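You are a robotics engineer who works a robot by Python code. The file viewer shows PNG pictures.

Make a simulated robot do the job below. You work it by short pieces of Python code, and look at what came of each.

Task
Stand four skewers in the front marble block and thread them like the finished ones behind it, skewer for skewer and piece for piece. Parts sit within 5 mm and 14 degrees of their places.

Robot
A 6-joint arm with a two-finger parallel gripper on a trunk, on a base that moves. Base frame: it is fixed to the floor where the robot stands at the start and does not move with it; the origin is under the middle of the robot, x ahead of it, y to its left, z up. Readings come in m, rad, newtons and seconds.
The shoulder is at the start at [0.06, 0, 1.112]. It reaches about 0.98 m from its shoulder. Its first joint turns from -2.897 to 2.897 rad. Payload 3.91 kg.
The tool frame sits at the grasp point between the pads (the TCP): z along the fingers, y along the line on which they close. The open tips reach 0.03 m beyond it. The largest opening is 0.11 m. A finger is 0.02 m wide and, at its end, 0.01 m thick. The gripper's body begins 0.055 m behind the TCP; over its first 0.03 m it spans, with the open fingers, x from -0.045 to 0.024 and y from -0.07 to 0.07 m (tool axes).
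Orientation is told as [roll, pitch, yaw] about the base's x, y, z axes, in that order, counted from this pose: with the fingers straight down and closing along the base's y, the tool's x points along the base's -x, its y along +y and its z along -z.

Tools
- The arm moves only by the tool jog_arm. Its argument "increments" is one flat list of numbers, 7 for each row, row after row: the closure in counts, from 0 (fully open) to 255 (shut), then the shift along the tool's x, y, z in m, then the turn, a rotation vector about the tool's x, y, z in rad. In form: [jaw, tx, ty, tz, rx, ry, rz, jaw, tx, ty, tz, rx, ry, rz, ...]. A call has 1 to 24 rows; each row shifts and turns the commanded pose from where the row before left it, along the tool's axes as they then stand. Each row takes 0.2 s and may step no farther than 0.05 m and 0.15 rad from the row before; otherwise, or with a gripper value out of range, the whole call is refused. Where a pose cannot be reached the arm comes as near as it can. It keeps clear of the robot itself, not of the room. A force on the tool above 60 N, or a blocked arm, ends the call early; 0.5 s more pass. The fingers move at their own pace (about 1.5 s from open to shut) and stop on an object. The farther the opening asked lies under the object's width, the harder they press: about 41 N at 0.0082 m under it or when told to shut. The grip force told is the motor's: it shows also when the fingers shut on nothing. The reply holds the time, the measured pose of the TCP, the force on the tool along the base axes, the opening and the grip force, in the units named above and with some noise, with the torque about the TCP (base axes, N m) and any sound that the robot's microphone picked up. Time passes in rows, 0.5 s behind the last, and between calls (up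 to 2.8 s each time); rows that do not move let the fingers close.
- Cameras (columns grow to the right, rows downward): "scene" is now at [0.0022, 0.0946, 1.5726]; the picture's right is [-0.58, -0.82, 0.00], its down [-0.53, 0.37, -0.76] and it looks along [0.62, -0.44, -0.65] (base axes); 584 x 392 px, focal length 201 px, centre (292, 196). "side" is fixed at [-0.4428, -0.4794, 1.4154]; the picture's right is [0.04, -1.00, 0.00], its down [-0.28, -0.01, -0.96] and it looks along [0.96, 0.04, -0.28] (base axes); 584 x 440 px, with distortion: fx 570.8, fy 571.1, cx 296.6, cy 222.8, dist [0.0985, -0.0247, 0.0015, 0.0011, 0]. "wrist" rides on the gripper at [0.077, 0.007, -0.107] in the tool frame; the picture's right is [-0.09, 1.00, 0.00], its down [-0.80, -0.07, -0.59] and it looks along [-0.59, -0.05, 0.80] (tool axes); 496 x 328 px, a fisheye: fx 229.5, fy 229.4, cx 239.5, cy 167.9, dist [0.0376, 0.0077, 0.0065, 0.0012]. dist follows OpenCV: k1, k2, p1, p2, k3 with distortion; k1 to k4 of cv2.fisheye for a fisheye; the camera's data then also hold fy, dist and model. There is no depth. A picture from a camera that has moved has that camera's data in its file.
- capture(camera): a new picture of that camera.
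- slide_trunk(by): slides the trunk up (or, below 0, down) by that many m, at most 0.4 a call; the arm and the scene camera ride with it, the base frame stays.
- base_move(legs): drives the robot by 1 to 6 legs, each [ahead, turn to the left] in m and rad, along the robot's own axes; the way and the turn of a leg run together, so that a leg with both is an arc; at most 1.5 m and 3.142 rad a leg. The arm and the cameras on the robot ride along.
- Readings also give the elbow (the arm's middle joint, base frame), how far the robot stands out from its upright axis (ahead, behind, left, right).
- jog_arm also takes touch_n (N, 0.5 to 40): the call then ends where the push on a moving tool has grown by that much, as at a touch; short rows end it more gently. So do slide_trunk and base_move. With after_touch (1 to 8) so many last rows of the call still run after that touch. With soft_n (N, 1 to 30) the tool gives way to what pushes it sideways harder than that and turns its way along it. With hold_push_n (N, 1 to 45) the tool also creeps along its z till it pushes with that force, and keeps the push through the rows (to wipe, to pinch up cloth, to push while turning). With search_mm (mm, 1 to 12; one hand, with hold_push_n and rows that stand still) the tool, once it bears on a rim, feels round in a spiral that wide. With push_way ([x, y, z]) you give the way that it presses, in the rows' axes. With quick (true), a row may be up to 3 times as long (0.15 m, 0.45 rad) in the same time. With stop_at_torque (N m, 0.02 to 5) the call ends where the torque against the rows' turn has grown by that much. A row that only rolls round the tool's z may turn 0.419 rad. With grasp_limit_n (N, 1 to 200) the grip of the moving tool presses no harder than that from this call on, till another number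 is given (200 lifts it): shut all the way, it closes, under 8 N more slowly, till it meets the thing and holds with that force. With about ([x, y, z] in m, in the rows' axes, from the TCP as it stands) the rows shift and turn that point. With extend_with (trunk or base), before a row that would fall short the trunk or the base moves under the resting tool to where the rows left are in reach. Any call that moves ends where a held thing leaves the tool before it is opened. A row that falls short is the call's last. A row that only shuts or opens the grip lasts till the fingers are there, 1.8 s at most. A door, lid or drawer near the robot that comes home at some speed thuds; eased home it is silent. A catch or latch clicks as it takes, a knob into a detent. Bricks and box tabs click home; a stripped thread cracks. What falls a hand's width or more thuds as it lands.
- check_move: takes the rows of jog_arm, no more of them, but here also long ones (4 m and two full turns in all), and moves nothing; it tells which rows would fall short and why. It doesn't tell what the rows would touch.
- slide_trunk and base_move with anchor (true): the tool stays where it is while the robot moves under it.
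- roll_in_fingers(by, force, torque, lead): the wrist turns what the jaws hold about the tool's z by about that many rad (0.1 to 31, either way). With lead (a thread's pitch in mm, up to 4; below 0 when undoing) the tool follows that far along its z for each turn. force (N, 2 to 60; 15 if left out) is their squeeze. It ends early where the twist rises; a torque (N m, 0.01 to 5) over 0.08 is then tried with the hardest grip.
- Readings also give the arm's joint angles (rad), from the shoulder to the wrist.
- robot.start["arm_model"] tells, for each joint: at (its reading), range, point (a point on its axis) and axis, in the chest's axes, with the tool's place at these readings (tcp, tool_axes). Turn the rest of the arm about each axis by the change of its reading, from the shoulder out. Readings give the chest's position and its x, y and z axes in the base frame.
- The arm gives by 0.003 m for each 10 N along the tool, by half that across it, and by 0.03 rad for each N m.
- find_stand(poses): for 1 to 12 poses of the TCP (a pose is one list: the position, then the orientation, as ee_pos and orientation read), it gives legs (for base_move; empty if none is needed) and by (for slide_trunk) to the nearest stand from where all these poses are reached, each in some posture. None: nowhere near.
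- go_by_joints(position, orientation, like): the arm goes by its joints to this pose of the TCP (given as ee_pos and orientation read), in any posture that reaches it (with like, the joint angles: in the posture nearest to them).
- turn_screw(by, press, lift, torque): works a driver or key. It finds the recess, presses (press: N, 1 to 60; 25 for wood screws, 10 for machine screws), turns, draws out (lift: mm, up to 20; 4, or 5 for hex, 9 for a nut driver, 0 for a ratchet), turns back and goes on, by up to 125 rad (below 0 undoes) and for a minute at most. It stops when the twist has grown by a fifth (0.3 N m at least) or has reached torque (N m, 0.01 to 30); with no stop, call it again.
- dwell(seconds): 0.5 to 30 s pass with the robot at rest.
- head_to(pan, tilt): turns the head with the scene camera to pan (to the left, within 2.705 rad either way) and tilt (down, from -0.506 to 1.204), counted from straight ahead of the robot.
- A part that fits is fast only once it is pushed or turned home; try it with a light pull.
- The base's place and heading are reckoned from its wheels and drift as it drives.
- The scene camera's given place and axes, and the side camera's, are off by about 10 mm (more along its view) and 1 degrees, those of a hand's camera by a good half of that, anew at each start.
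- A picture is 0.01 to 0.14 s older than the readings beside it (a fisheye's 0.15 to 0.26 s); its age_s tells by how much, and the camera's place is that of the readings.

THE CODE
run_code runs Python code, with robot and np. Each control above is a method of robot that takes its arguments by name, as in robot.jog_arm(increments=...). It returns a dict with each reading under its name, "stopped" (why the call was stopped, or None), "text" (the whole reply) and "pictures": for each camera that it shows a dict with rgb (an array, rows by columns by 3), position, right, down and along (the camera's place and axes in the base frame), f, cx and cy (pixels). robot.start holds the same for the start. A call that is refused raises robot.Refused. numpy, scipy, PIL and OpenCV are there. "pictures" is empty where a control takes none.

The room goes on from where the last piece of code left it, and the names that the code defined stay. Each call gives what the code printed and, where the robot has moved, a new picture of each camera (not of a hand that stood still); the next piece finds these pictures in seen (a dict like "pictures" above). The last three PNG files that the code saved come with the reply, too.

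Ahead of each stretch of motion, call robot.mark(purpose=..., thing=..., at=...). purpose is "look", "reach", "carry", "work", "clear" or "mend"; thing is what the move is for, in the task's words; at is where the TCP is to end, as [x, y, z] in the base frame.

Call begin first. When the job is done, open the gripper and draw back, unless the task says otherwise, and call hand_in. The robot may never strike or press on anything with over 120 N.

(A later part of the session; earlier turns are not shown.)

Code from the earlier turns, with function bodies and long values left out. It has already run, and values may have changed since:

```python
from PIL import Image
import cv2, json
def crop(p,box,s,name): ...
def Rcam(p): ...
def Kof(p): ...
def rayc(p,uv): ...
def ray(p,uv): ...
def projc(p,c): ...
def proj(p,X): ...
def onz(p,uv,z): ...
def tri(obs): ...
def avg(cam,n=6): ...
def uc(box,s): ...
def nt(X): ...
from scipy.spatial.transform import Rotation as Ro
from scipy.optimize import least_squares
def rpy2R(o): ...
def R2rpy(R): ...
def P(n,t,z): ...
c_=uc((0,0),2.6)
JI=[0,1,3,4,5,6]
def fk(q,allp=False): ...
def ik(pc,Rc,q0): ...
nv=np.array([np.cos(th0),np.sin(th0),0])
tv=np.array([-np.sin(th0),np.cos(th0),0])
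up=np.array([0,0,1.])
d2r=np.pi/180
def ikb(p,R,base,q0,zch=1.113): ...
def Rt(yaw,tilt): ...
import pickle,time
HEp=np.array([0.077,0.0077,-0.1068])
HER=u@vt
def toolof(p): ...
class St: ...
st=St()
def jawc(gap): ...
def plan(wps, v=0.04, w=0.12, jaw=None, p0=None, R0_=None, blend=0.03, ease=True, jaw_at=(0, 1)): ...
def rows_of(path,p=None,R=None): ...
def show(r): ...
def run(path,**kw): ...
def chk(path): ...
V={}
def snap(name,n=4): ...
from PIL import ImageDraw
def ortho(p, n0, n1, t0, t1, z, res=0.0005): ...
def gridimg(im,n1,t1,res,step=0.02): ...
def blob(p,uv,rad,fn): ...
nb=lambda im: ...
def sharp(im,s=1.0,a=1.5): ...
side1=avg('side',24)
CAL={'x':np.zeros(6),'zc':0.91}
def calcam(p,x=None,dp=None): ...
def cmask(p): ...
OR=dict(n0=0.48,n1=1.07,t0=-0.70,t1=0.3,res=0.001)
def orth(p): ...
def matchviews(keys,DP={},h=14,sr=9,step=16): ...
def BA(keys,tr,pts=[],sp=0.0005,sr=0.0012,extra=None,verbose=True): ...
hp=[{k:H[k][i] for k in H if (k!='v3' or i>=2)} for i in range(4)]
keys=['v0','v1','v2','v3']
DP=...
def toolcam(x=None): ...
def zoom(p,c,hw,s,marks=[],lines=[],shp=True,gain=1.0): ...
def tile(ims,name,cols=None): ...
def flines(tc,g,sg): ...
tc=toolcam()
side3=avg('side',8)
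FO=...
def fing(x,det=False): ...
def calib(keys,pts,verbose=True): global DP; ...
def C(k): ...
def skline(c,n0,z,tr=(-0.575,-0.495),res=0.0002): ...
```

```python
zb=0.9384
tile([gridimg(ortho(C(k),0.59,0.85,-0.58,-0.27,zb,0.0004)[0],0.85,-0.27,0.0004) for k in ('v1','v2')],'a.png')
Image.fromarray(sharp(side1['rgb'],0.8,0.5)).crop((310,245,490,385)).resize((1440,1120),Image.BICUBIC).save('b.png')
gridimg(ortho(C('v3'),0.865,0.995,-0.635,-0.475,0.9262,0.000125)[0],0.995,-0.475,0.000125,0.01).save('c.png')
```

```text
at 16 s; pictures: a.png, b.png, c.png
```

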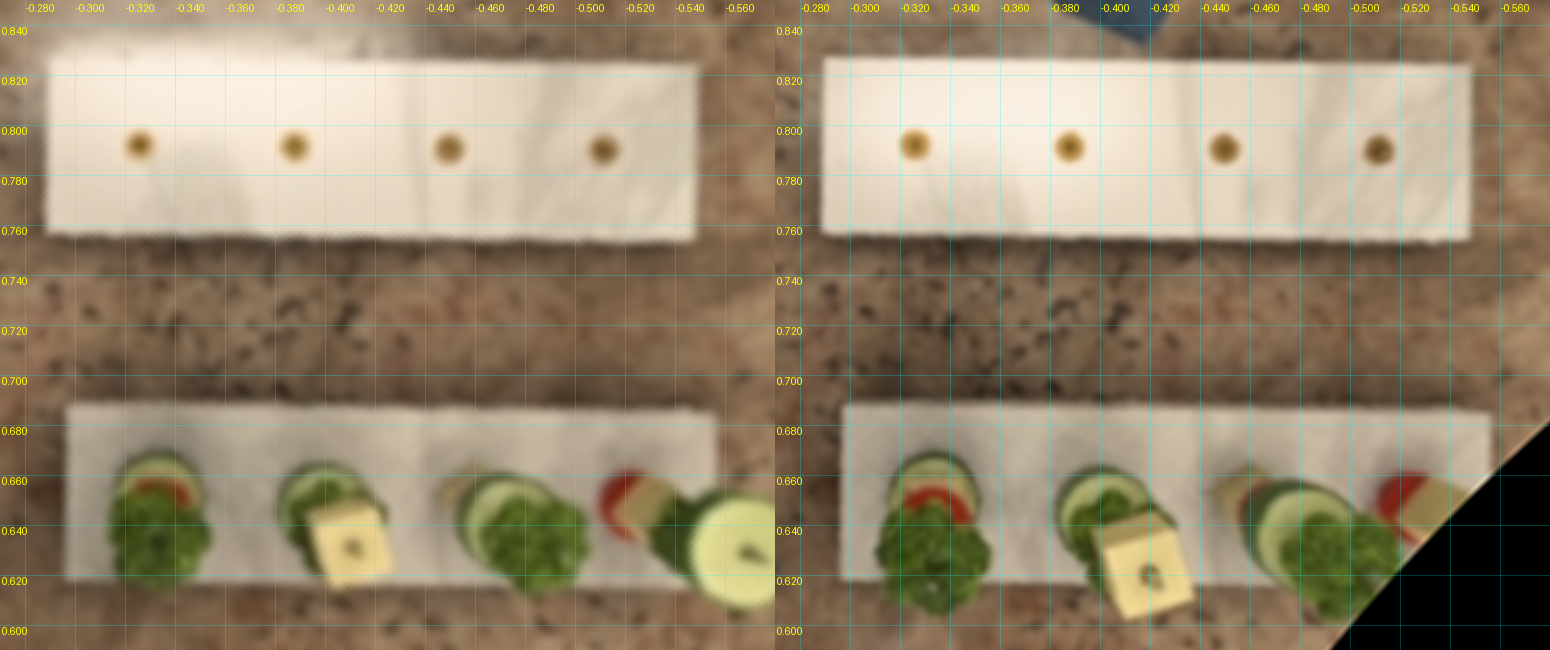

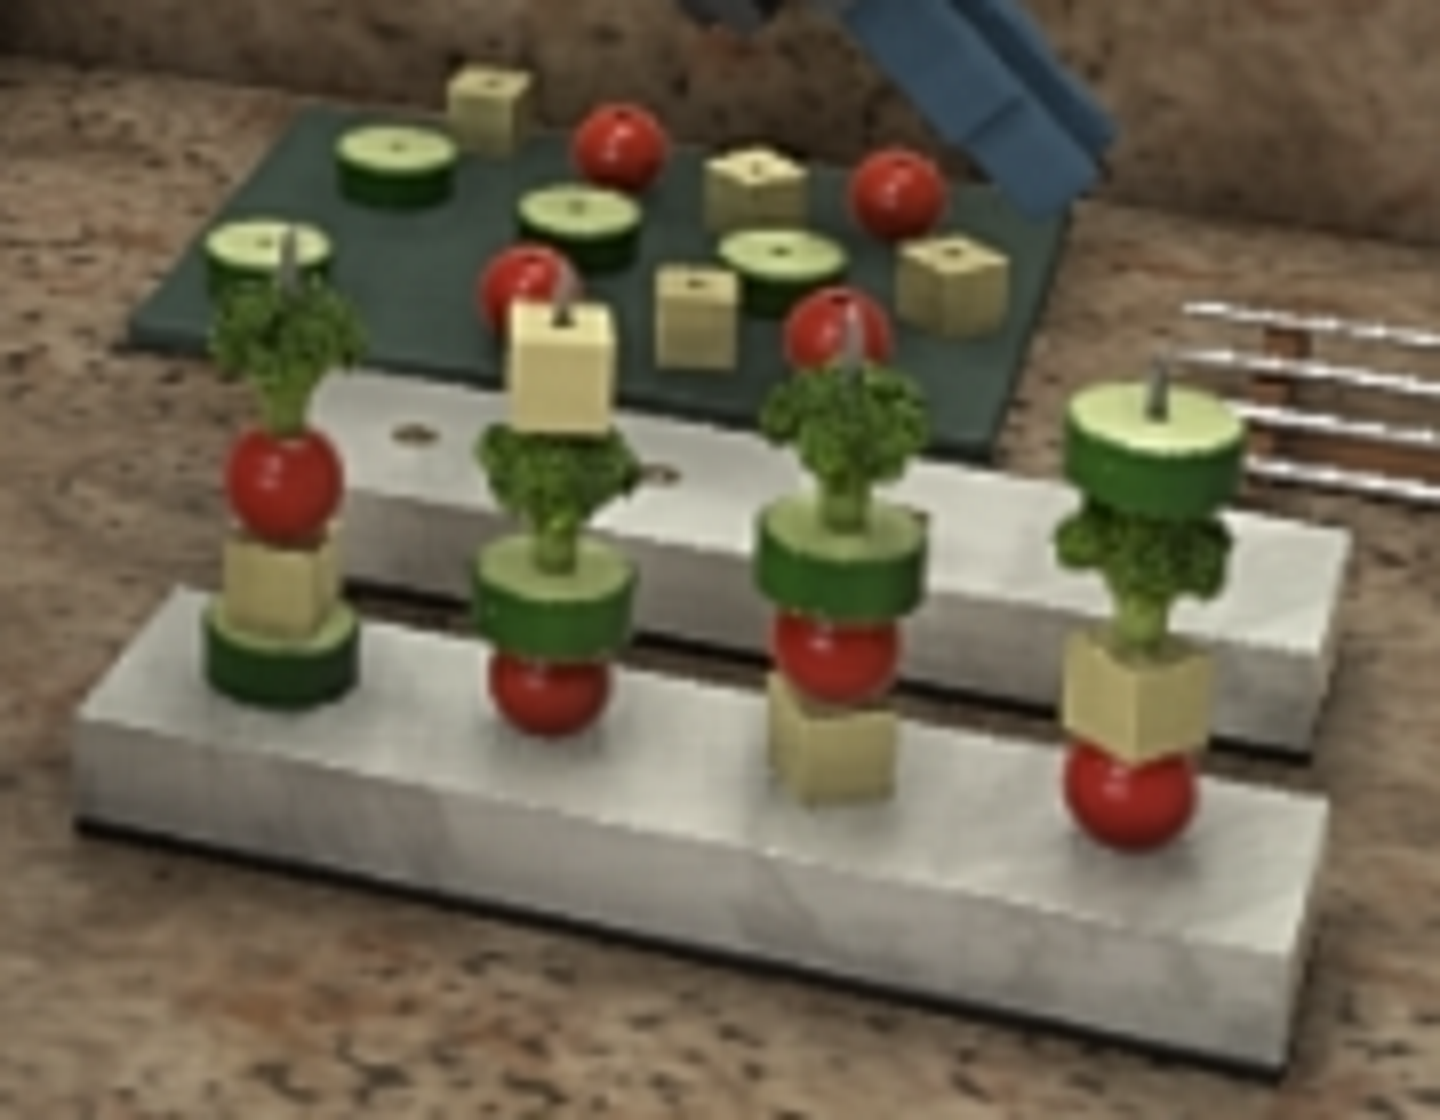

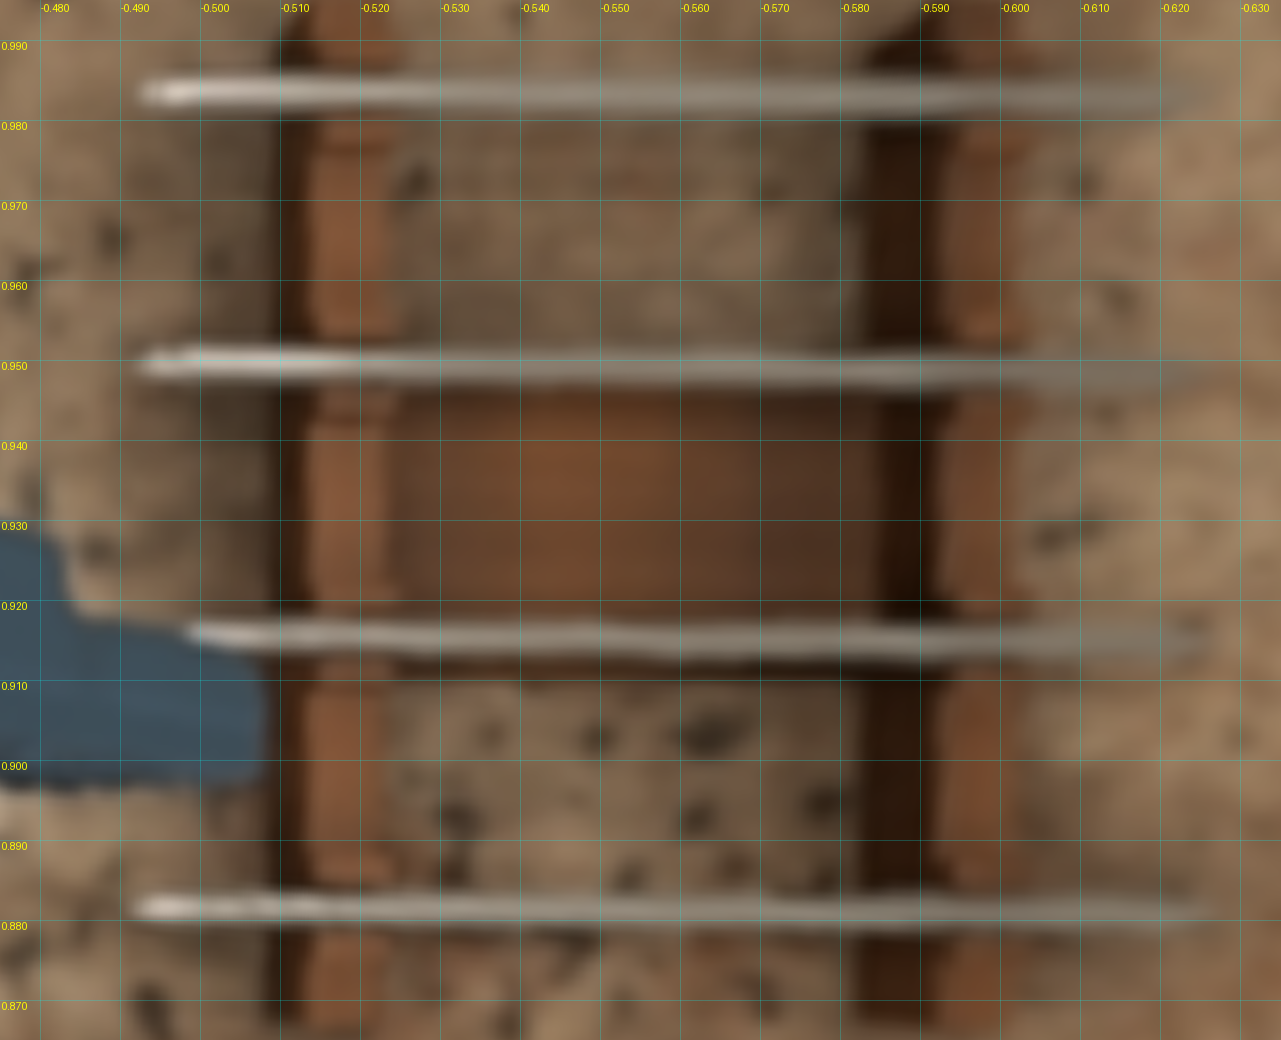

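```python
sb=uc((310,245),8)
zt=lambda o,s,x,y: np.array([o[0]+x/s-.5,o[1]+y/s-.5])
ch2,e=tri([(C('v1'),zt((240,54),14,767-504,243)),(C('v2'),zt((248,25),14,1268-1008,245)),(C('v0'),zt((17,130),14,724-504,776-504))]); print('ch2',nt(ch2),e)
cu4,e=tri([(C('v1'),zt((192,0),14,258,240)),(C('v0'),zt((0,132),14,42,838-504))]); print('cu4',nt(cu4),e)
HO=np.array([P(0.7918,-0.3259,zb),P(0.7913,-0.3878,zb),P(0.7906,-0.4496,zb),P(0.7899,-0.5113,zb)])
chA,e=tri([(C('v2'),blob(V['v2'],c_(265,470),2.5,nb)),(C('v3'),blob(V['v3'],(60+332/3.5-.5,727/3.5-.5),4.5,nb))]); print('chA',nt(chA),e)
SP=[(P(0.6177,-0.2958,zb),sb(76,718)),(P(0.6885,-0.2968,zb),sb(184,589)),(P(0.6853,-0.5562,zb),sb(1328,798)),(P(0.6145,-0.5555,zb),sb(1293,953)),(P(0.8245,-0.5485,zb),sb(1352,533)),(P(0.7537,-0.548,zb),sb(1328,655)),(HO[0],sb(415,434)),(HO[1],sb(657,474)),(chA,sb(952,252)),(ch2,sb(562,320)),(cu4,sb(1157,418)),(P(0.9839,-0.4925,0.9262),sb(1182,306))]
def mv(p,x):
    q=dict(p); q['position']=p['position']+x[:3]; q['right'],q['down'],q['along']=(Rcam(p)@Ro.from_rotvec(x[3:]).as_matrix()).T; return q
def fs(x): return np.r_[((proj(mv(side1,x),[a for a,b in SP])-np.array([b for a,b in SP]))/0.3).ravel(),x[:3]/0.03,x[3:]/0.04]
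s=least_squares(fs,np.zeros(6),x_scale=0.01); SX=s.x; print(SX,np.round(s.fun[:-6]*0.3,1))
SC=lambda p:mv(p,SX)
sd=SC(side1)
def onvert(p,uv,X):
    d=ray(p,uv)[0]; o=p['position']; s=((X[:2]-o[:2])@d[:2])/(d[:2]@d[:2]); return o+s*d
for nm,uv,X in [('tip2',sb(566,258),ch2),('tip4',sb(1161,352),cu4),('tip1',sb(291,222),P(0.6527,-0.3335,0)),('tip3',sb(853,303),P(0.651,-0.457,0))]:
    print(nm,nt(onvert(sd,uv,X))[0])
for nm,uv,t in [('cuc1 top',sb(282,627),-0.3335),('tom1',sb(283,482),-0.3335),('tom2',sb(549,681),-0.395),('cuc2 top',sb(555,573),-0.395),('tom3',sb(836,642),-0.457),('cuc3 top',sb(842,528),-0.457),('tom4',sb(1129,789),-0.519),('ch4 top',sb(1138,650),-0.519)]:
    print(nm,nt(onvert(sd,uv,P(0.651,t,0)))[0]-[0,0,zb])
print('tom d',np.linalg.norm(onvert(sd,sb(1062,789),cu4)-onvert(sd,sb(1197,789),cu4)),'cuc d',np.linalg.norm(onvert(sd,sb(1066,418),cu4)-onvert(sd,sb(1246,425),cu4)))
```

```text
ch2 [[ 0.6518 -0.3948  1.0359]] [array([ 0. , -0.3]), array([0. , 0.2]), array([0.1, 0.1])]
cu4 [[ 0.65   -0.5182  1.0365]] [array([ 0.1, -0.3]), array([0.2, 0.1])]
chA [[ 0.9663 -0.4316  0.9398]] [array([-0.,  0.]), array([ 0., -0.])]
[-0.007   0.0036  0.0085 -0.0036  0.0107  0.006 ] [ 0.2 -0.  -0.3 -0.3  0.3  0.1  0.2  0.8 -0.3 -0.3 -1.   0.   0.3  0.4  0.1  0.3  0.1 -0.1  0.4  0.1 -0.2 -1.   0.3 -0. ]
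tip2 [ 0.6517 -0.3945  1.0505]
tip4 [ 0.65   -0.5183  1.0494]
tip1 [ 0.6524 -0.3326  1.0494]
tip3 [ 0.6508 -0.456   1.05  ]
cuc1 top [ 0.6509 -0.333   0.0137]
tom1 [ 0.6507 -0.3326  0.0493]
tom2 [ 0.6509 -0.3945  0.0122]
cuc2 top [ 0.651  -0.3949  0.0383]
tom3 [ 0.6509 -0.4563  0.0335]
cuc3 top [ 0.6509 -0.4563  0.0601]
tom4 [ 0.6509 -0.5183  0.0116]
ch4 top [ 0.6509 -0.5181  0.0436]
tom d 0.027179585514760993 cuc d 0.035174732201178435
at 16 s; pictures: none, as the robot has not moved
```

```python
rr=st.r; CH=np.array(rr['chest position']); 
BASE=(CH[0],CH[1],-0.3865)
def qof(p,R,q0=None): return ikb(p,R,BASE,st.r['joint angles'] if q0 is None else q0,CH[2])
print(qof(st.p,st.R),st.r['joint angles'])
SKn=[0.8813,0.9152,0.9493,0.9834]; zs=0.9262
dsk=(0.009*nv+tv); dsk/=np.linalg.norm(dsk)
gam=11; tg=-0.577; z0s=0.025
def skgrasp(i,phi):
    G=P(SKn[i]+0.009*(tg+0.55),tg,zs); R=Ro.from_rotvec(-phi*d2r*dsk).as_matrix()@Rt(90-0.52,-gam)
    return G-z0s*R[:,2],R
def skins(hole,yaw,h):  # h: foot height above the block
    R=Rt(yaw,90-gam); G=hole+up*(h+(-0.492-tg)); return G-z0s*R[:,2],R
PHI=[10,15,23,32]; YAW=[92,95,105,125]
for i in range(4):
    p,R=skgrasp(i,PHI[i]); q,e=qof(p,R); q2,e2=qof(p-0.05*R[:,2],R,q);q3,e3=qof(p+0.05*up,R,q); print(i,q[JI],e,q2[3],q3[3])
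    for h in (0.03,-0.023):
        p,R=skins(HO[3-i],YAW[i],h); q,e=qof(p,R); pts=fk(q,True)[2]
        Rb=Ro.from_euler('z',BASE[2]).as_matrix()
        print('   ins',q[JI],round(e,4),'elbow',nt(Rb@pts[3]+CH)[0],'wrist',nt(Rb@pts[5]+CH)[0])
c=C('v0')
print('mw corner',nt(tri([(sd,(240,174)),(c,(158,222))])[0]), nt(onz(sd,[(239,305),(306,250)],0.918)),nt(onz(c,[(181,125),(235,121),(396,111)],0.918)))
tile([zoom(V['v0'],(200,165),60,6),zoom(side1,(240,230),90,4)],'a.png')
```

```text
(array([ 0.1143,  0.702 ,  0.    ,  1.2632, -0.851 ,  1.1956, -1.3795]), np.float64(4.686424441554857e-16)) [0.117, 0.705, 0.0, 1.251, -0.846, 1.206, -1.389]
0 [ 0.5632  0.9949  0.7584  0.262   1.3577 -2.2251] 1.5174205363477357e-11 0.6562076517739972 0.6316620198953184
   ins [ 0.1011  0.5571  1.7311 -1.5335  1.3195 -0.8744] 0.0 elbow [ 0.4809 -0.2456  1.312 ] wrist [ 0.782  -0.2857  1.0973]
   ins [ 0.1012  0.639   1.7589 -1.5618  1.3169 -0.761 ] 0.0 elbow [ 0.506  -0.2489  1.2909] wrist [ 0.782  -0.2857  1.0443]
1 [ 0.5519  1.0583  0.6448  0.3117  1.3348 -2.2281] 9.120227842974774e-09 0.5712495626345627 0.47920293592412727
   ins [-0.01    0.5253  1.7881 -1.5007  1.3619 -0.8461] 0.0 elbow [ 0.4727 -0.2184  1.3195] wrist [ 0.7709 -0.2247  1.0973]
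   ins [-0.01    0.61    1.8159 -1.5249  1.3554 -0.7312] 0.0 elbow [ 0.4995 -0.2189  1.2986] wrist [ 0.7709 -0.2247  1.0443]
2 [ 0.5484  1.0805  0.6281  0.4021  1.222  -2.2795] 2.5494487873779157e-08 0.636154814710058 0.46576889012728956
   ins [-0.1196  0.4541  1.9132 -1.5583  1.313  -0.7927] 0.0 elbow [ 0.4481 -0.1949  1.3353] wrist [ 0.7329 -0.1697  1.0973]
   ins [-0.1195  0.5456  1.9413 -1.5899  1.3134 -0.669 ] 0.0 elbow [ 0.4784 -0.1923  1.3147] wrist [ 0.7329 -0.1697  1.0443]
3 [ 0.5461  1.0975  0.6381  0.5222  1.0841 -2.3674] 1.2490503396807777e-08 0.724645091428866 0.5000417770924146
   ins [-0.2009  0.3278  2.1255 -1.7953  1.1443 -0.6828] 0.0 elbow [ 0.4017 -0.1856  1.359 ] wrist [ 0.6623 -0.141   1.0973]
   ins [-0.2008  0.4341  2.1553 -1.8526  1.1784 -0.5391] 0.0 elbow [ 0.4391 -0.1792  1.3394] wrist [ 0.6623 -0.141   1.0443]
mw corner [[ 0.7347 -0.0771  1.1804]] [[ 0.714  -0.0847  0.918 ]
 [ 1.0857 -0.0925  0.918 ]] [[ 0.7115 -0.0855  0.918 ]
 [ 0.7176  0.0311  0.918 ]
 [ 0.7186  0.4097  0.918 ]]
at 16 s; pictures: a.png
```

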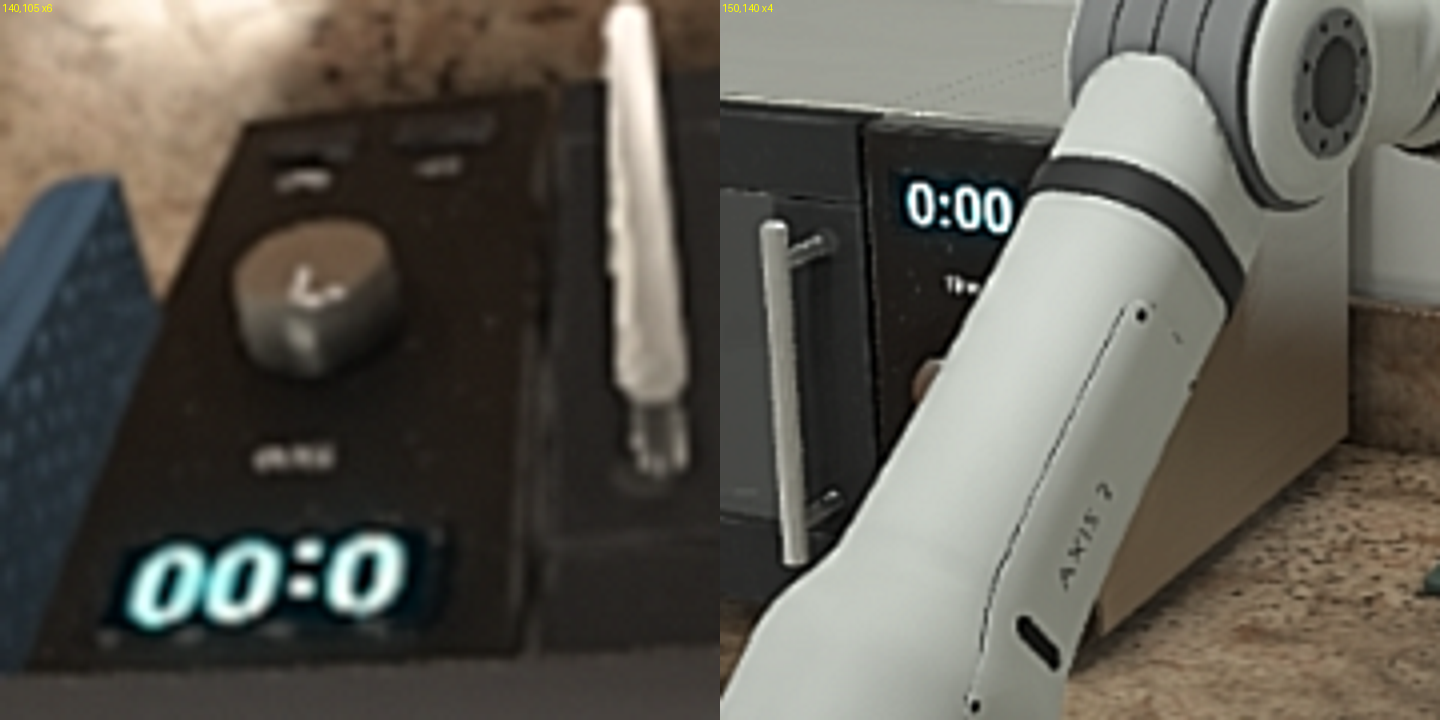

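```python
pg,Rg=skgrasp(0,PHI[0])
robot.mark(purpose='reach',thing='skewer',at=list(pg))
pa=plan([(pg-0.04*Rg[:,2],Rg)],jaw=jawc(0.014),v=0.03,w=0.1)
run(pa); snap('v4',8)
keys=['v0','v1','v2','v3','v4']; calib(keys,hp)
c=C('v4'); tp,tR=toolof(V['v4'])
zoom(V['v4'],(240,125),(110,90),6,lines=[proj(c,[P(n+0.009*(t+0.55),t,zs) for t in np.linspace(-0.492,-0.627,10)]) for n in SKn[1:]]).save('a.png')
print(skline(c,0.8813,zs,(-0.61,-0.55)),skline(c,0.9493,zs,(-0.61,-0.55)))
```

```text
t 18.9 ntz [ 0.8705 -0.5886  0.9891] err mm [0.6 0.7 0.1] rot [ 0.    -0.002  0.001] F [0.4, 0.7, -0.4] gap 0.014 0.1 stop None
   q [0.578, 0.986, 0.0, 0.67, 0.258, 1.456, -2.215] chest z 0.9923 []
{('v3', 'v1'): 81, ('v3', 'v2'): 54, ('v3', 'v4'): 12, ('v4', 'v1'): 38, ('v4', 'v2'): 38, ('v4', 'v3'): 37, ('v2', 'v1'): 90, ('v2', 'v0'): 88, ('v1', 'v0'): 51, ('v2', 'v3'): 1, ('v0', 'v2'): 14, ('v0', 'v1'): 3}
v3 v1 rms px 0.04; v3 v2 rms px 0.04; v3 v4 rms px 0.08; v4 v1 rms px 0.07; v4 v2 rms px 0.07; v4 v3 rms px 0.09; v2 v1 rms px 0.04; v2 v0 rms px 0.08; v1 v0 rms px 0.06; v2 v3 rms px 0.18; v0 v2 rms px 0.05; v0 v1 rms px 0.13; 
 [ 0.7917 -0.3252  0.9396] [-0.03  0.01  0.06 -0.05  0.02  0.02]
 [ 0.7913 -0.3871  0.9393] [-0.01  0.04 -0.04  0.07 -0.05 -0.05]
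 [ 0.7906 -0.4487  0.9394] [-0.02  0.03 -0.02  0.07 -0.02 -0.03  0.05 -0.05]
 [ 0.79   -0.5103  0.9397] [ 0.01  0.01 -0.06 -0.02  0.07 -0.    0.13 -0.12]
finger [-0.0005  0.0004 -0.0008] [ 0.04 -0.63 -0.09 -0.17  0.17  0.17  0.    0.04 -0.04  0.26 -0.19 -0.02 -0.23  0.13 -0.42]

HE [-0.0035 -0.0064  0.0062 -0.0064  0.0142 -0.0002  0.9089] sd [0.0003 0.0002 0.0006 0.0008 0.0007 0.001  0.0006]
[[ 0.1  0.2  0.9 -0.5  0.5  0.9]
 [-0.7  0.9 -1.   2.3  0.7 -0.2]
 [ 0.7 -0.5 -0.9 -1.5  0.3 -0.4]
 [-0.1  0.  -0.3  1.3 -1.1  0.2]
 [-0.  -0.5  1.2 -0.8 -0.3 -0. ]]
[-0.0003  0.8808] [0.0078 0.9493]
at 19 s; pictures: scene, wrist, side, a.png
```

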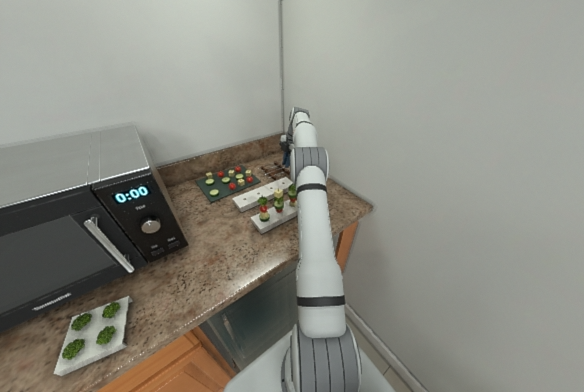

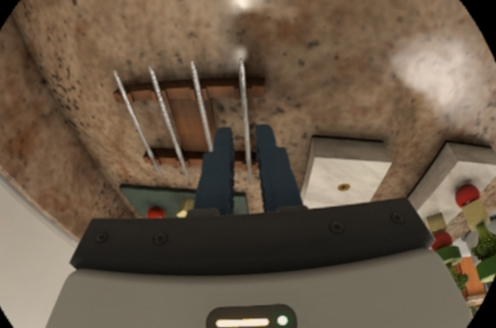

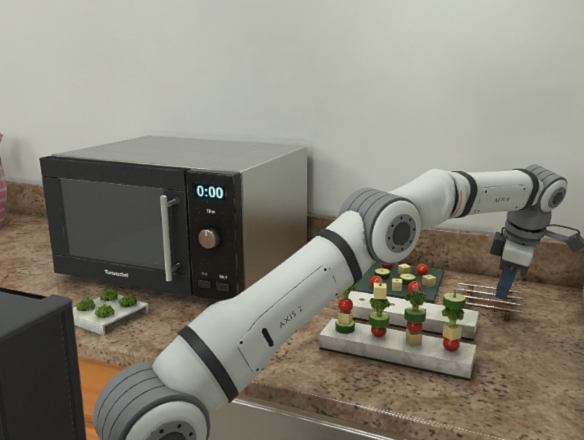

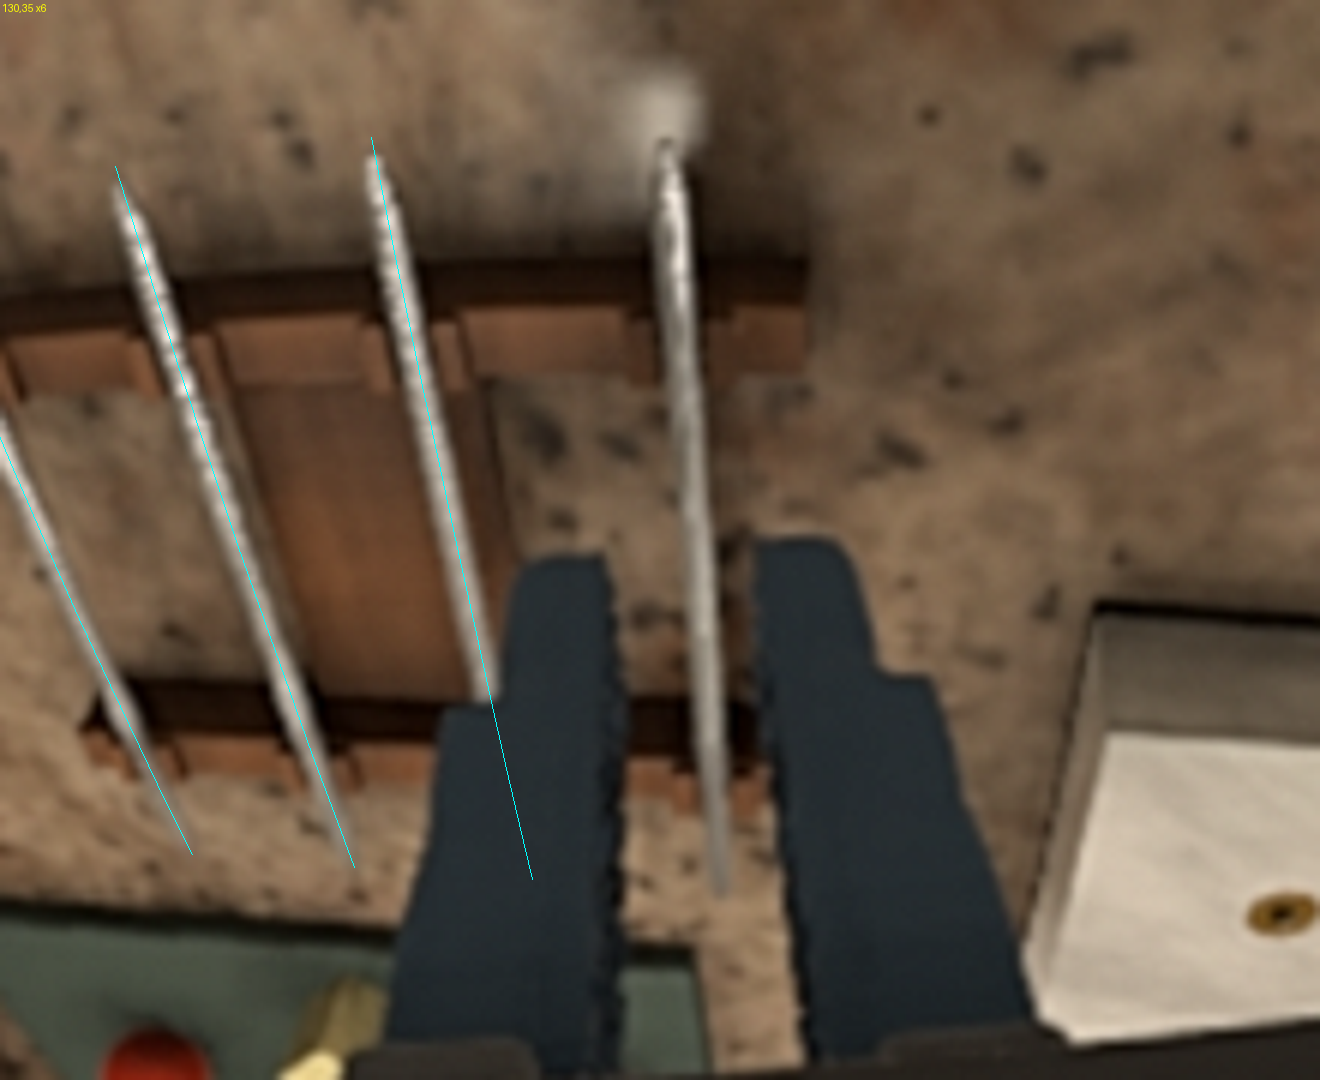

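```python
def truepose(k):
    tp,tR=toolof(V[k]); d=DP.get(k,np.zeros(6)); return tp+d[:3],Ro.from_rotvec(d[3:]).as_matrix()@tR
def offs(k):
    p,R=truepose(k); cp,cR=V[k]['cmd']; return p-cp,Ro.from_matrix(R@cR.T).as_rotvec()
for k in keys:
    a,b=offs(k); print(k,np.round(nt(a)[0]*1e3,1),np.round(nt(b)[0]*1e3,1))
for n0 in (0.881,0.9145,0.948,0.982):
    out=[]
    for k in ('v2','v3','v4'):
        out.append([skline(C(k),n0,z,(-0.61,-0.505) if k!='v4' else (-0.615,-0.56))[1] for z in (0.926,0.93)])
    out=np.array(out); d=out[0]-out[1]; z=0.926-d[0]/(d[1]-d[0])*0.004
    print(n0,out.ravel(),z,skline(C('v3'),n0,z,(-0.61,-0.505)))
tile([gridimg(ortho(C(k),0.865,0.995,-0.635,-0.475,0.9272,0.0002)[0],0.995,-0.475,0.0002,0.01) for k in ('v3','v4')],'a.png')
```

```text
v0 [-0.   0.3  0.6] [-0.6 -0.5  1.4]
v1 [ 0.7  0.9 -0. ] [ 4.1  2.1 -2.8]
v2 [1.1 0.2 0.5] [-0.4 -2.  -2.2]
v3 [ 1.2 -0.4  0.5] [ 2.8  3.8 -3.1]
v4 [1.5 0.1 0. ] [ 2.1 -1.5  1.1]
0.881 [0.8818 0.88   0.8811 0.881  0.8808 0.8801] 0.927511752681169 [0.0067 0.8811]
0.9145 [0.9157 0.9135 0.9151 0.9144 0.9152 0.9136] 0.9275230676328208 [0.0083 0.9149]
0.948 [0.9497 0.9472 0.9494 0.948  0.9495 0.9469] 0.9271484991920939 [0.0104 0.949 ]
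0.982 [0.9837 0.9807 0.9834 0.9814 0.9835 0.98  ] 0.9271303176743194 [0.0084 0.9828]
at 19 s; pictures: a.png
```

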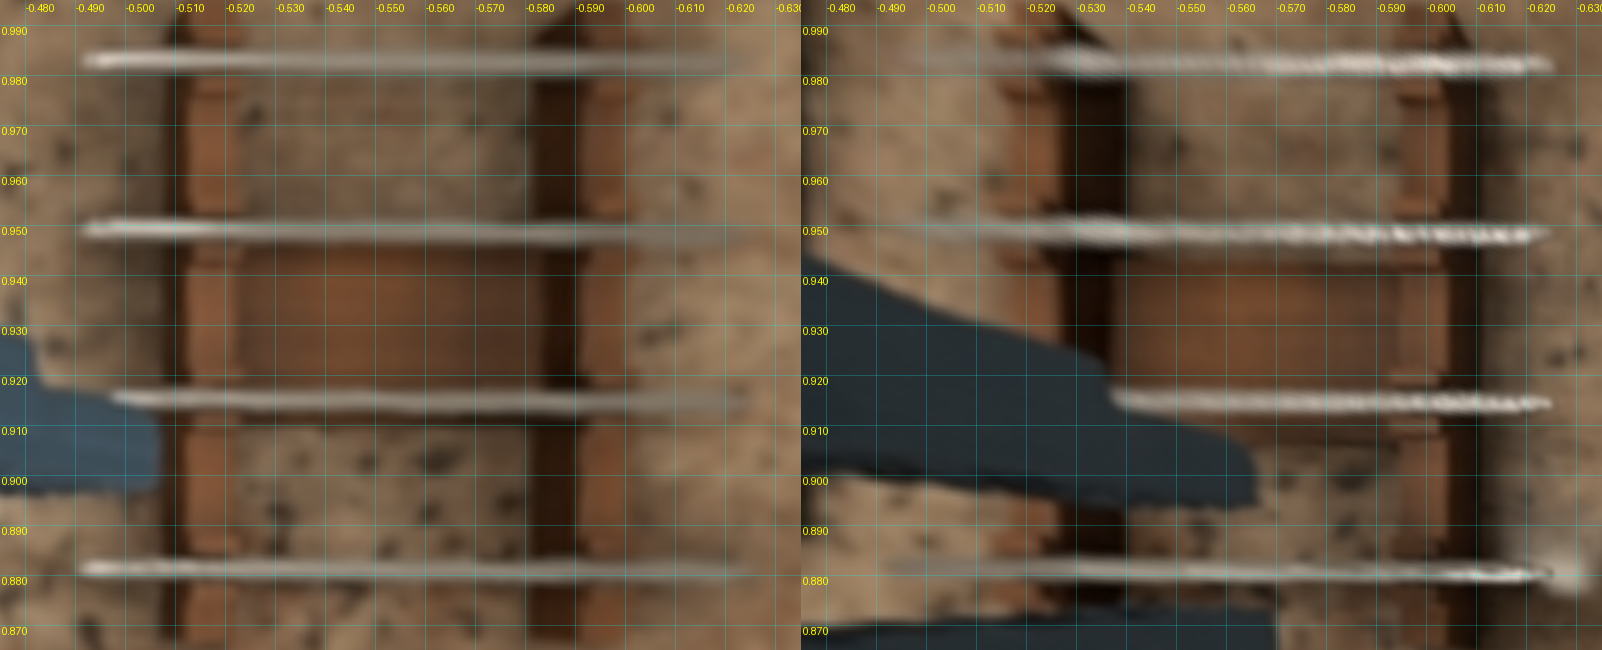

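```python
SKn=[0.881,0.915,0.9491,0.983]; zs=0.9273; tg=-0.5765; tfoot=-0.491
zb=0.9395
HO=np.array([P(0.7918,-0.3252,zb),P(0.7912,-0.3870,zb),P(0.7906,-0.4487,zb),P(0.7900,-0.5104,zb)])
# shift my record of the commanded pose by the mean offset found
a=np.mean([offs(k)[0] for k in ('v2','v3','v4')],0); b=np.mean([offs(k)[1] for k in ('v1','v2','v3','v4')],0)
st.p=st.p+a; st.R=Ro.from_rotvec(b).as_matrix()@st.R
pg,Rg=skgrasp(0,PHI[0])
pa=plan([(pg,Rg)],v=0.014)
r=run(pa)
print(len(pa))
```

```text
t 20.1 ntz [ 0.8747 -0.58    0.9501] err mm [-1.7  1.2 -1.4] rot [-0.001 -0.002  0.001] F [0.3, 0.8, 0.6] gap 0.014 0.1 stop None
   q [0.565, 0.99, 0.0, 0.766, 0.262, 1.356, -2.227] chest z 0.9923 []
4
at 20 s; pictures: scene, wrist, side
```

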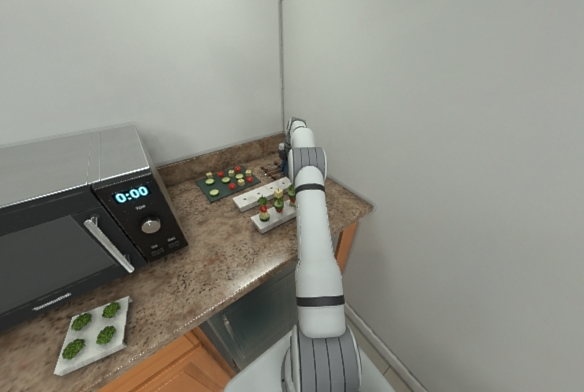

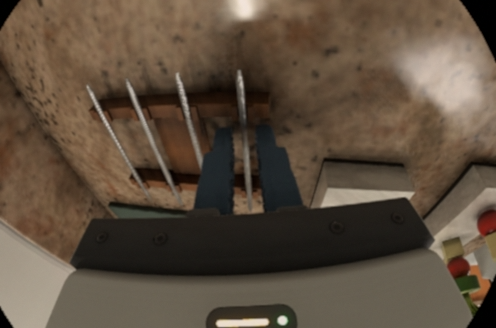

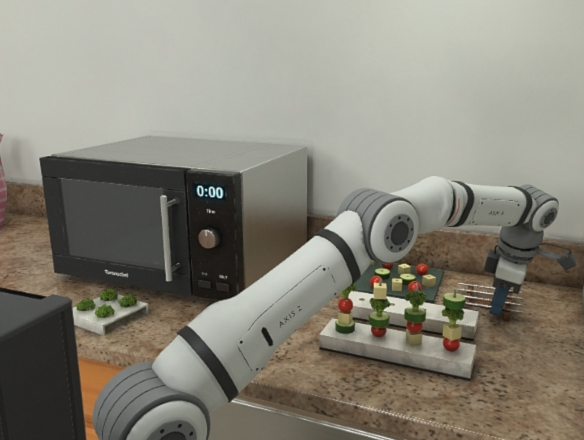

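```python
REF=['v1','v2','v3','v4','v0']; _oc={}
def orthc(k):
    key=(k,tuple(np.round(CAL['x'],7)),tuple(np.round(DP.get(k,np.zeros(6)),7)))
    if key not in _oc: _oc[key]=orth(C(k))
    return _oc[key]
def localize(k,refs=None,h=11,sr=5,step=9,verbose=True):
    refs=refs or REF; d=DP.get(k,np.zeros(6))
    for it in range(2):
        c=calcam(V[k],dp=d); g,m,uv=orth(c); Hh,Ww=g.shape; e=h+sr+1; XX=[];UU=[]
        for y in range(e,Hh-e,step):
            for x in range(e,Ww-e,step):
                if not m[y,x] or m[y-h:y+h+1,x-h:x+h+1].mean()<0.97: continue
                det=lambda u:abs(np.linalg.det(np.array([u[y+1,x]-u[y,x],u[y,x+1]-u[y,x]])))
                if det(uv)<0.15: continue
                vs=[r for r in refs if r!=k and orthc(r)[1][y-h:y+h+1,x-h:x+h+1].mean()>0.97]
                if not vs: continue
                ref=max(vs,key=lambda r:det(orthc(r)[2])); T=orthc(ref)[0][y-h:y+h+1,x-h:x+h+1]
                if T.std()<0.02: continue
                cc=cv2.matchTemplate(g[y-h-sr:y+h+sr+1,x-h-sr:x+h+sr+1],T,cv2.TM_CCOEFF_NORMED)
                j,i=np.unravel_index(cc.argmax(),cc.shape)
                if cc[j,i]<0.75 or min(i,j)==0 or max(i,j)==2*sr: continue
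                dx=0.5*(cc[j,i-1]-cc[j,i+1])/(cc[j,i-1]-2*cc[j,i]+cc[j,i+1]); dy=0.5*(cc[j-1,i]-cc[j+1,i])/(cc[j-1,i]-2*cc[j,i]+cc[j+1,i])
                XX.append(P(OR['n1']-y*OR['res'],OR['t1']-x*OR['res'],CAL['zc'])); UU.append(P(OR['n1']-(y+j-sr+dy)*OR['res'],OR['t1']-(x+i-sr+dx)*OR['res'],CAL['zc']))
        if len(XX)<8: print('localize: few matches',len(XX)); DP[k]=d; return
        XX=np.array(XX); UU=proj(c,UU)
        def f(x):
            e=(proj(calcam(V[k],dp=x),XX)-UU).ravel()/0.3
            return np.r_[np.sign(e)*np.sqrt(2*np.log1p(e**2/2)),x[:3]/0.001,x[3:]/0.002]
        s=least_squares(f,d,x_scale=0.001); d=s.x
    DP[k]=d
    if verbose:
        sdv=np.sqrt(np.diag(np.linalg.inv(s.jac.T@s.jac))); a,b=offs(k)
        print(k,'n',len(XX),'res px %.2f'%(np.median(np.abs(s.fun[:-6]))*0.44),'dp',np.round(nt(d[:3])[0]*1e3,1),np.round(nt(d[3:])[0]*1e3,1),'sd',np.round(sdv[:3]*1e3,2),'| true-cmd',np.round(nt(a)[0]*1e3,1),np.round(nt(b)[0]*1e3,1))
t0=time.time(); snap('g1',6); localize('g1'); print(time.time()-t0)
def sk_in_tool(k,i):
    p,R=truepose(k); ends=np.array([P(SKn[i]+0.009*(t+0.55),t,zs) for t in (tfoot,tg,-0.626)]); return (ends-p)@R
print(sk_in_tool('g1',0)*1e3)
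c=C('g1'); zoom(V['g1'],(240,140),(70,80),7,lines=[proj(c,[P(n+0.009*(t+0.55),t,zs) for t in np.linspace(tfoot,-0.626,10)]) for n in SKn[:2]],gain=1.4).save('a.png')
```

```text
g1 n 195 res px 0.10 dp [ 1.9 -0.3  1.2] [ 1.8  0.6 -1.5] sd [0.04 0.04 0.04] | true-cmd [0.1 0.2 0.5] [ 0.8 -0.8  0.3]
2.618246078491211
[[-83.6166   0.2044  41.8075]
 [  0.3025   0.2129  25.4236]
 [ 48.8872   0.2178  15.9382]]
at 20 s; pictures: a.png
```

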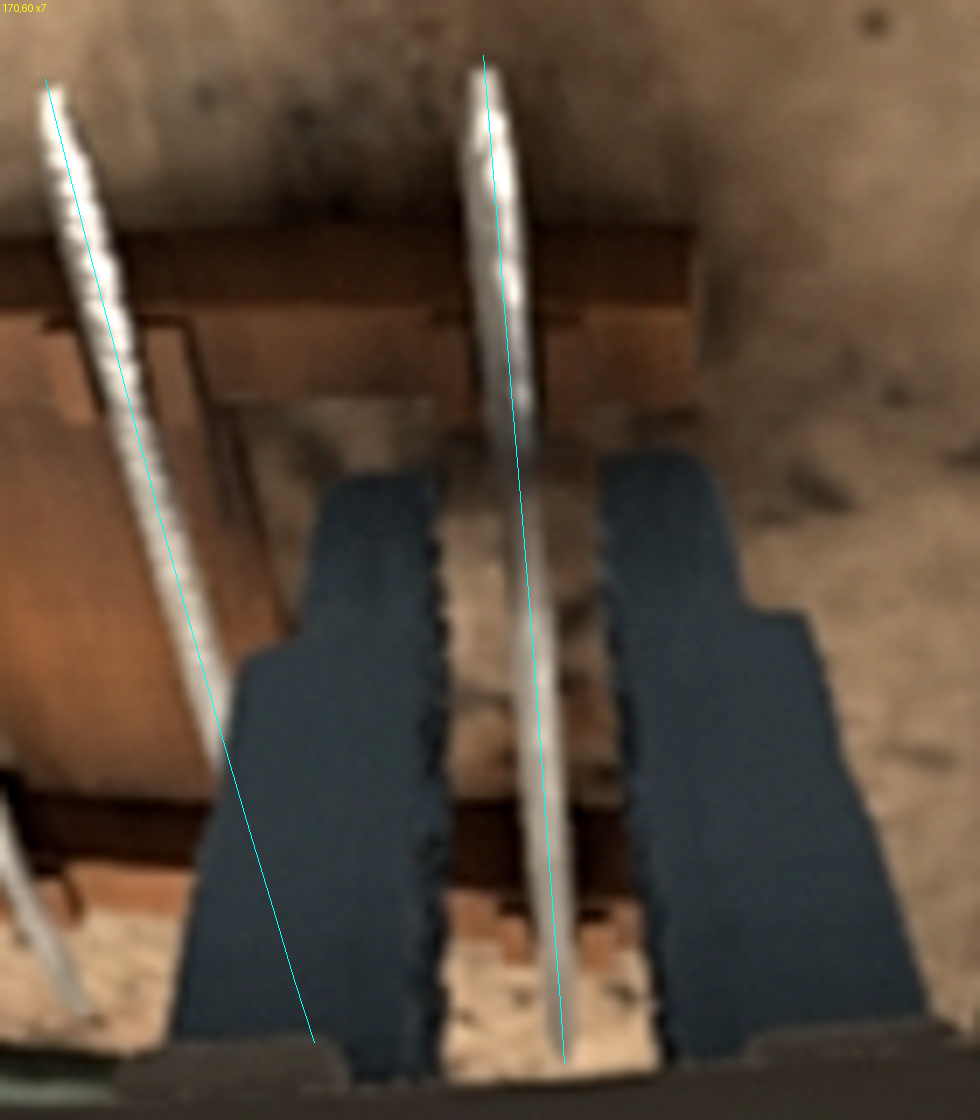

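```python
from math import comb
def bez(ctrl,s):
    n=len(ctrl)-1; return sum(comb(n,i)*s**i*(1-s)**(n-i)*np.array(c) for i,c in enumerate(ctrl))
def sm(s,a,b):
    x=np.clip((s-a)/(b-a),0,1); return x*x*(3-2*x)*0.5+x*0.5
def curve(ctrl,Ra,Rb,off=np.zeros(3),ra=0.0,rb=1.0,N=40):
    # ctrl: path of the tool point `off`; orientation turns between s=ra and rb
    rv=Ro.from_matrix(Rb@Ra.T).as_rotvec(); out=[]
    for s in np.linspace(0,1,N+1)[1:]:
        R=Ro.from_rotvec(rv*sm(s,ra,rb)).as_matrix()@Ra; out.append((bez(ctrl,s)-R@off,R))
    return out
def grip(j,**kw):
    return run([(j,st.p.copy(),st.R.copy())],**kw)
def qpath(path):
    q=np.array(st.r['joint angles']); Q=[]
    for j,p,R in path:
        q,e=qof(p,R,q); Q.append(np.r_[q[JI],e])
    Q=np.array(Q); print('rows',len(path),'min',Q.min(0),'max',Q.max(0),'maxstep',np.abs(np.diff(Q,axis=0)).max(0)[:6] if len(Q)>1 else '')
    return Q
def skpose(ends,hole,yaw,h):
    # pose with the held skewer upright, foot h above the hole
    d=ends[0]-ends[2]; d/=np.linalg.norm(d); R=Rt(yaw,90-gam); a=R@d; ax=np.cross(a,-up)
    R=Ro.from_rotvec(ax).as_matrix()@R
    return hole+up*h-R@ends[0],R
def skcarry(ends,hole,yaw,h=0.006):
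    p1,R1=skpose(ends,hole,yaw,h); g=ends[1]; G0=st.p+st.R@g; G1=p1+R1@g
    return plan(curve([G0,G0+up*0.07,(G0+G1)/2*np.array([1,1,0])+up*1.07,G1+up*0.045,G1],st.R,R1,g,0.08,0.88),v=0.03,w=0.11)
ends=sk_in_tool('g1',0); ends[:,1]=0
pa=skcarry(ends,HO[3],92); qpath(pa)
print(np.array([np.r_[nt(p+R@ends[0])[0],nt(p+R@np.array([0.0995,0,-0.112]))[0]] for j,p,R in pa]))
grip(255); snap('g1c',6)
zoom(V['g1c'],(240,140),(70,80),7,lines=[proj(toolcam(),np.linspace(ends[0],ends[2],10))],gain=1.4).save('a.png')
```

```text
rows 17 min [ 0.0987  0.5156  0.7387 -1.5434  1.0047 -2.2165  0.    ] max [ 0.5628  0.9833  1.7455  0.2604  1.3878 -0.8254  0.    ] maxstep [0.037  0.0778 0.0956 0.1471 0.0742 0.12  ]
[[ 0.8809 -0.4907  0.9414  0.8589 -0.6996  1.0557]
 [ 0.8769 -0.4877  0.9602  0.8545 -0.6869  1.0905]
 [ 0.8721 -0.4851  0.9685  0.8495 -0.6691  1.1196]
 [ 0.867  -0.4832  0.9733  0.8444 -0.6498  1.1434]
 [ 0.8616 -0.4822  0.9762  0.8394 -0.6295  1.1632]
 [ 0.8561 -0.482   0.9778  0.8345 -0.6084  1.1796]
 [ 0.8504 -0.4826  0.9785  0.8296 -0.5866  1.1929]
 [ 0.8445 -0.484   0.9787  0.8249 -0.5643  1.2031]
 [ 0.8385 -0.4861  0.9785  0.8202 -0.5418  1.2103]
 [ 0.8324 -0.4888  0.9779  0.8157 -0.5194  1.2145]
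 [ 0.8261 -0.4921  0.9771  0.8112 -0.4971  1.2158]
 [ 0.8198 -0.4958  0.9761  0.8067 -0.4752  1.214 ]
 [ 0.8132 -0.4999  0.9747  0.8023 -0.4539  1.2091]
 [ 0.8066 -0.5043  0.9726  0.798  -0.4335  1.2009]
 [ 0.7999 -0.5089  0.9692  0.7936 -0.414   1.1886]
 [ 0.7923 -0.5121  0.9598  0.7883 -0.3963  1.1689]
 [ 0.79   -0.5104  0.9455  0.786  -0.3946  1.1547]]
t 20.7 ntz [ 0.8749 -0.5802  0.9498] err mm [-1.5  1.1 -1.7] rot [-0.001 -0.002  0.001] F [-0.4, 0.0, -0.3] gap 0.0025 41.2 stop None
   q [0.565, 0.99, 0.0, 0.764, 0.262, 1.356, -2.227] chest z 0.9923 []
at 21 s; pictures: scene, wrist, side, a.png
```

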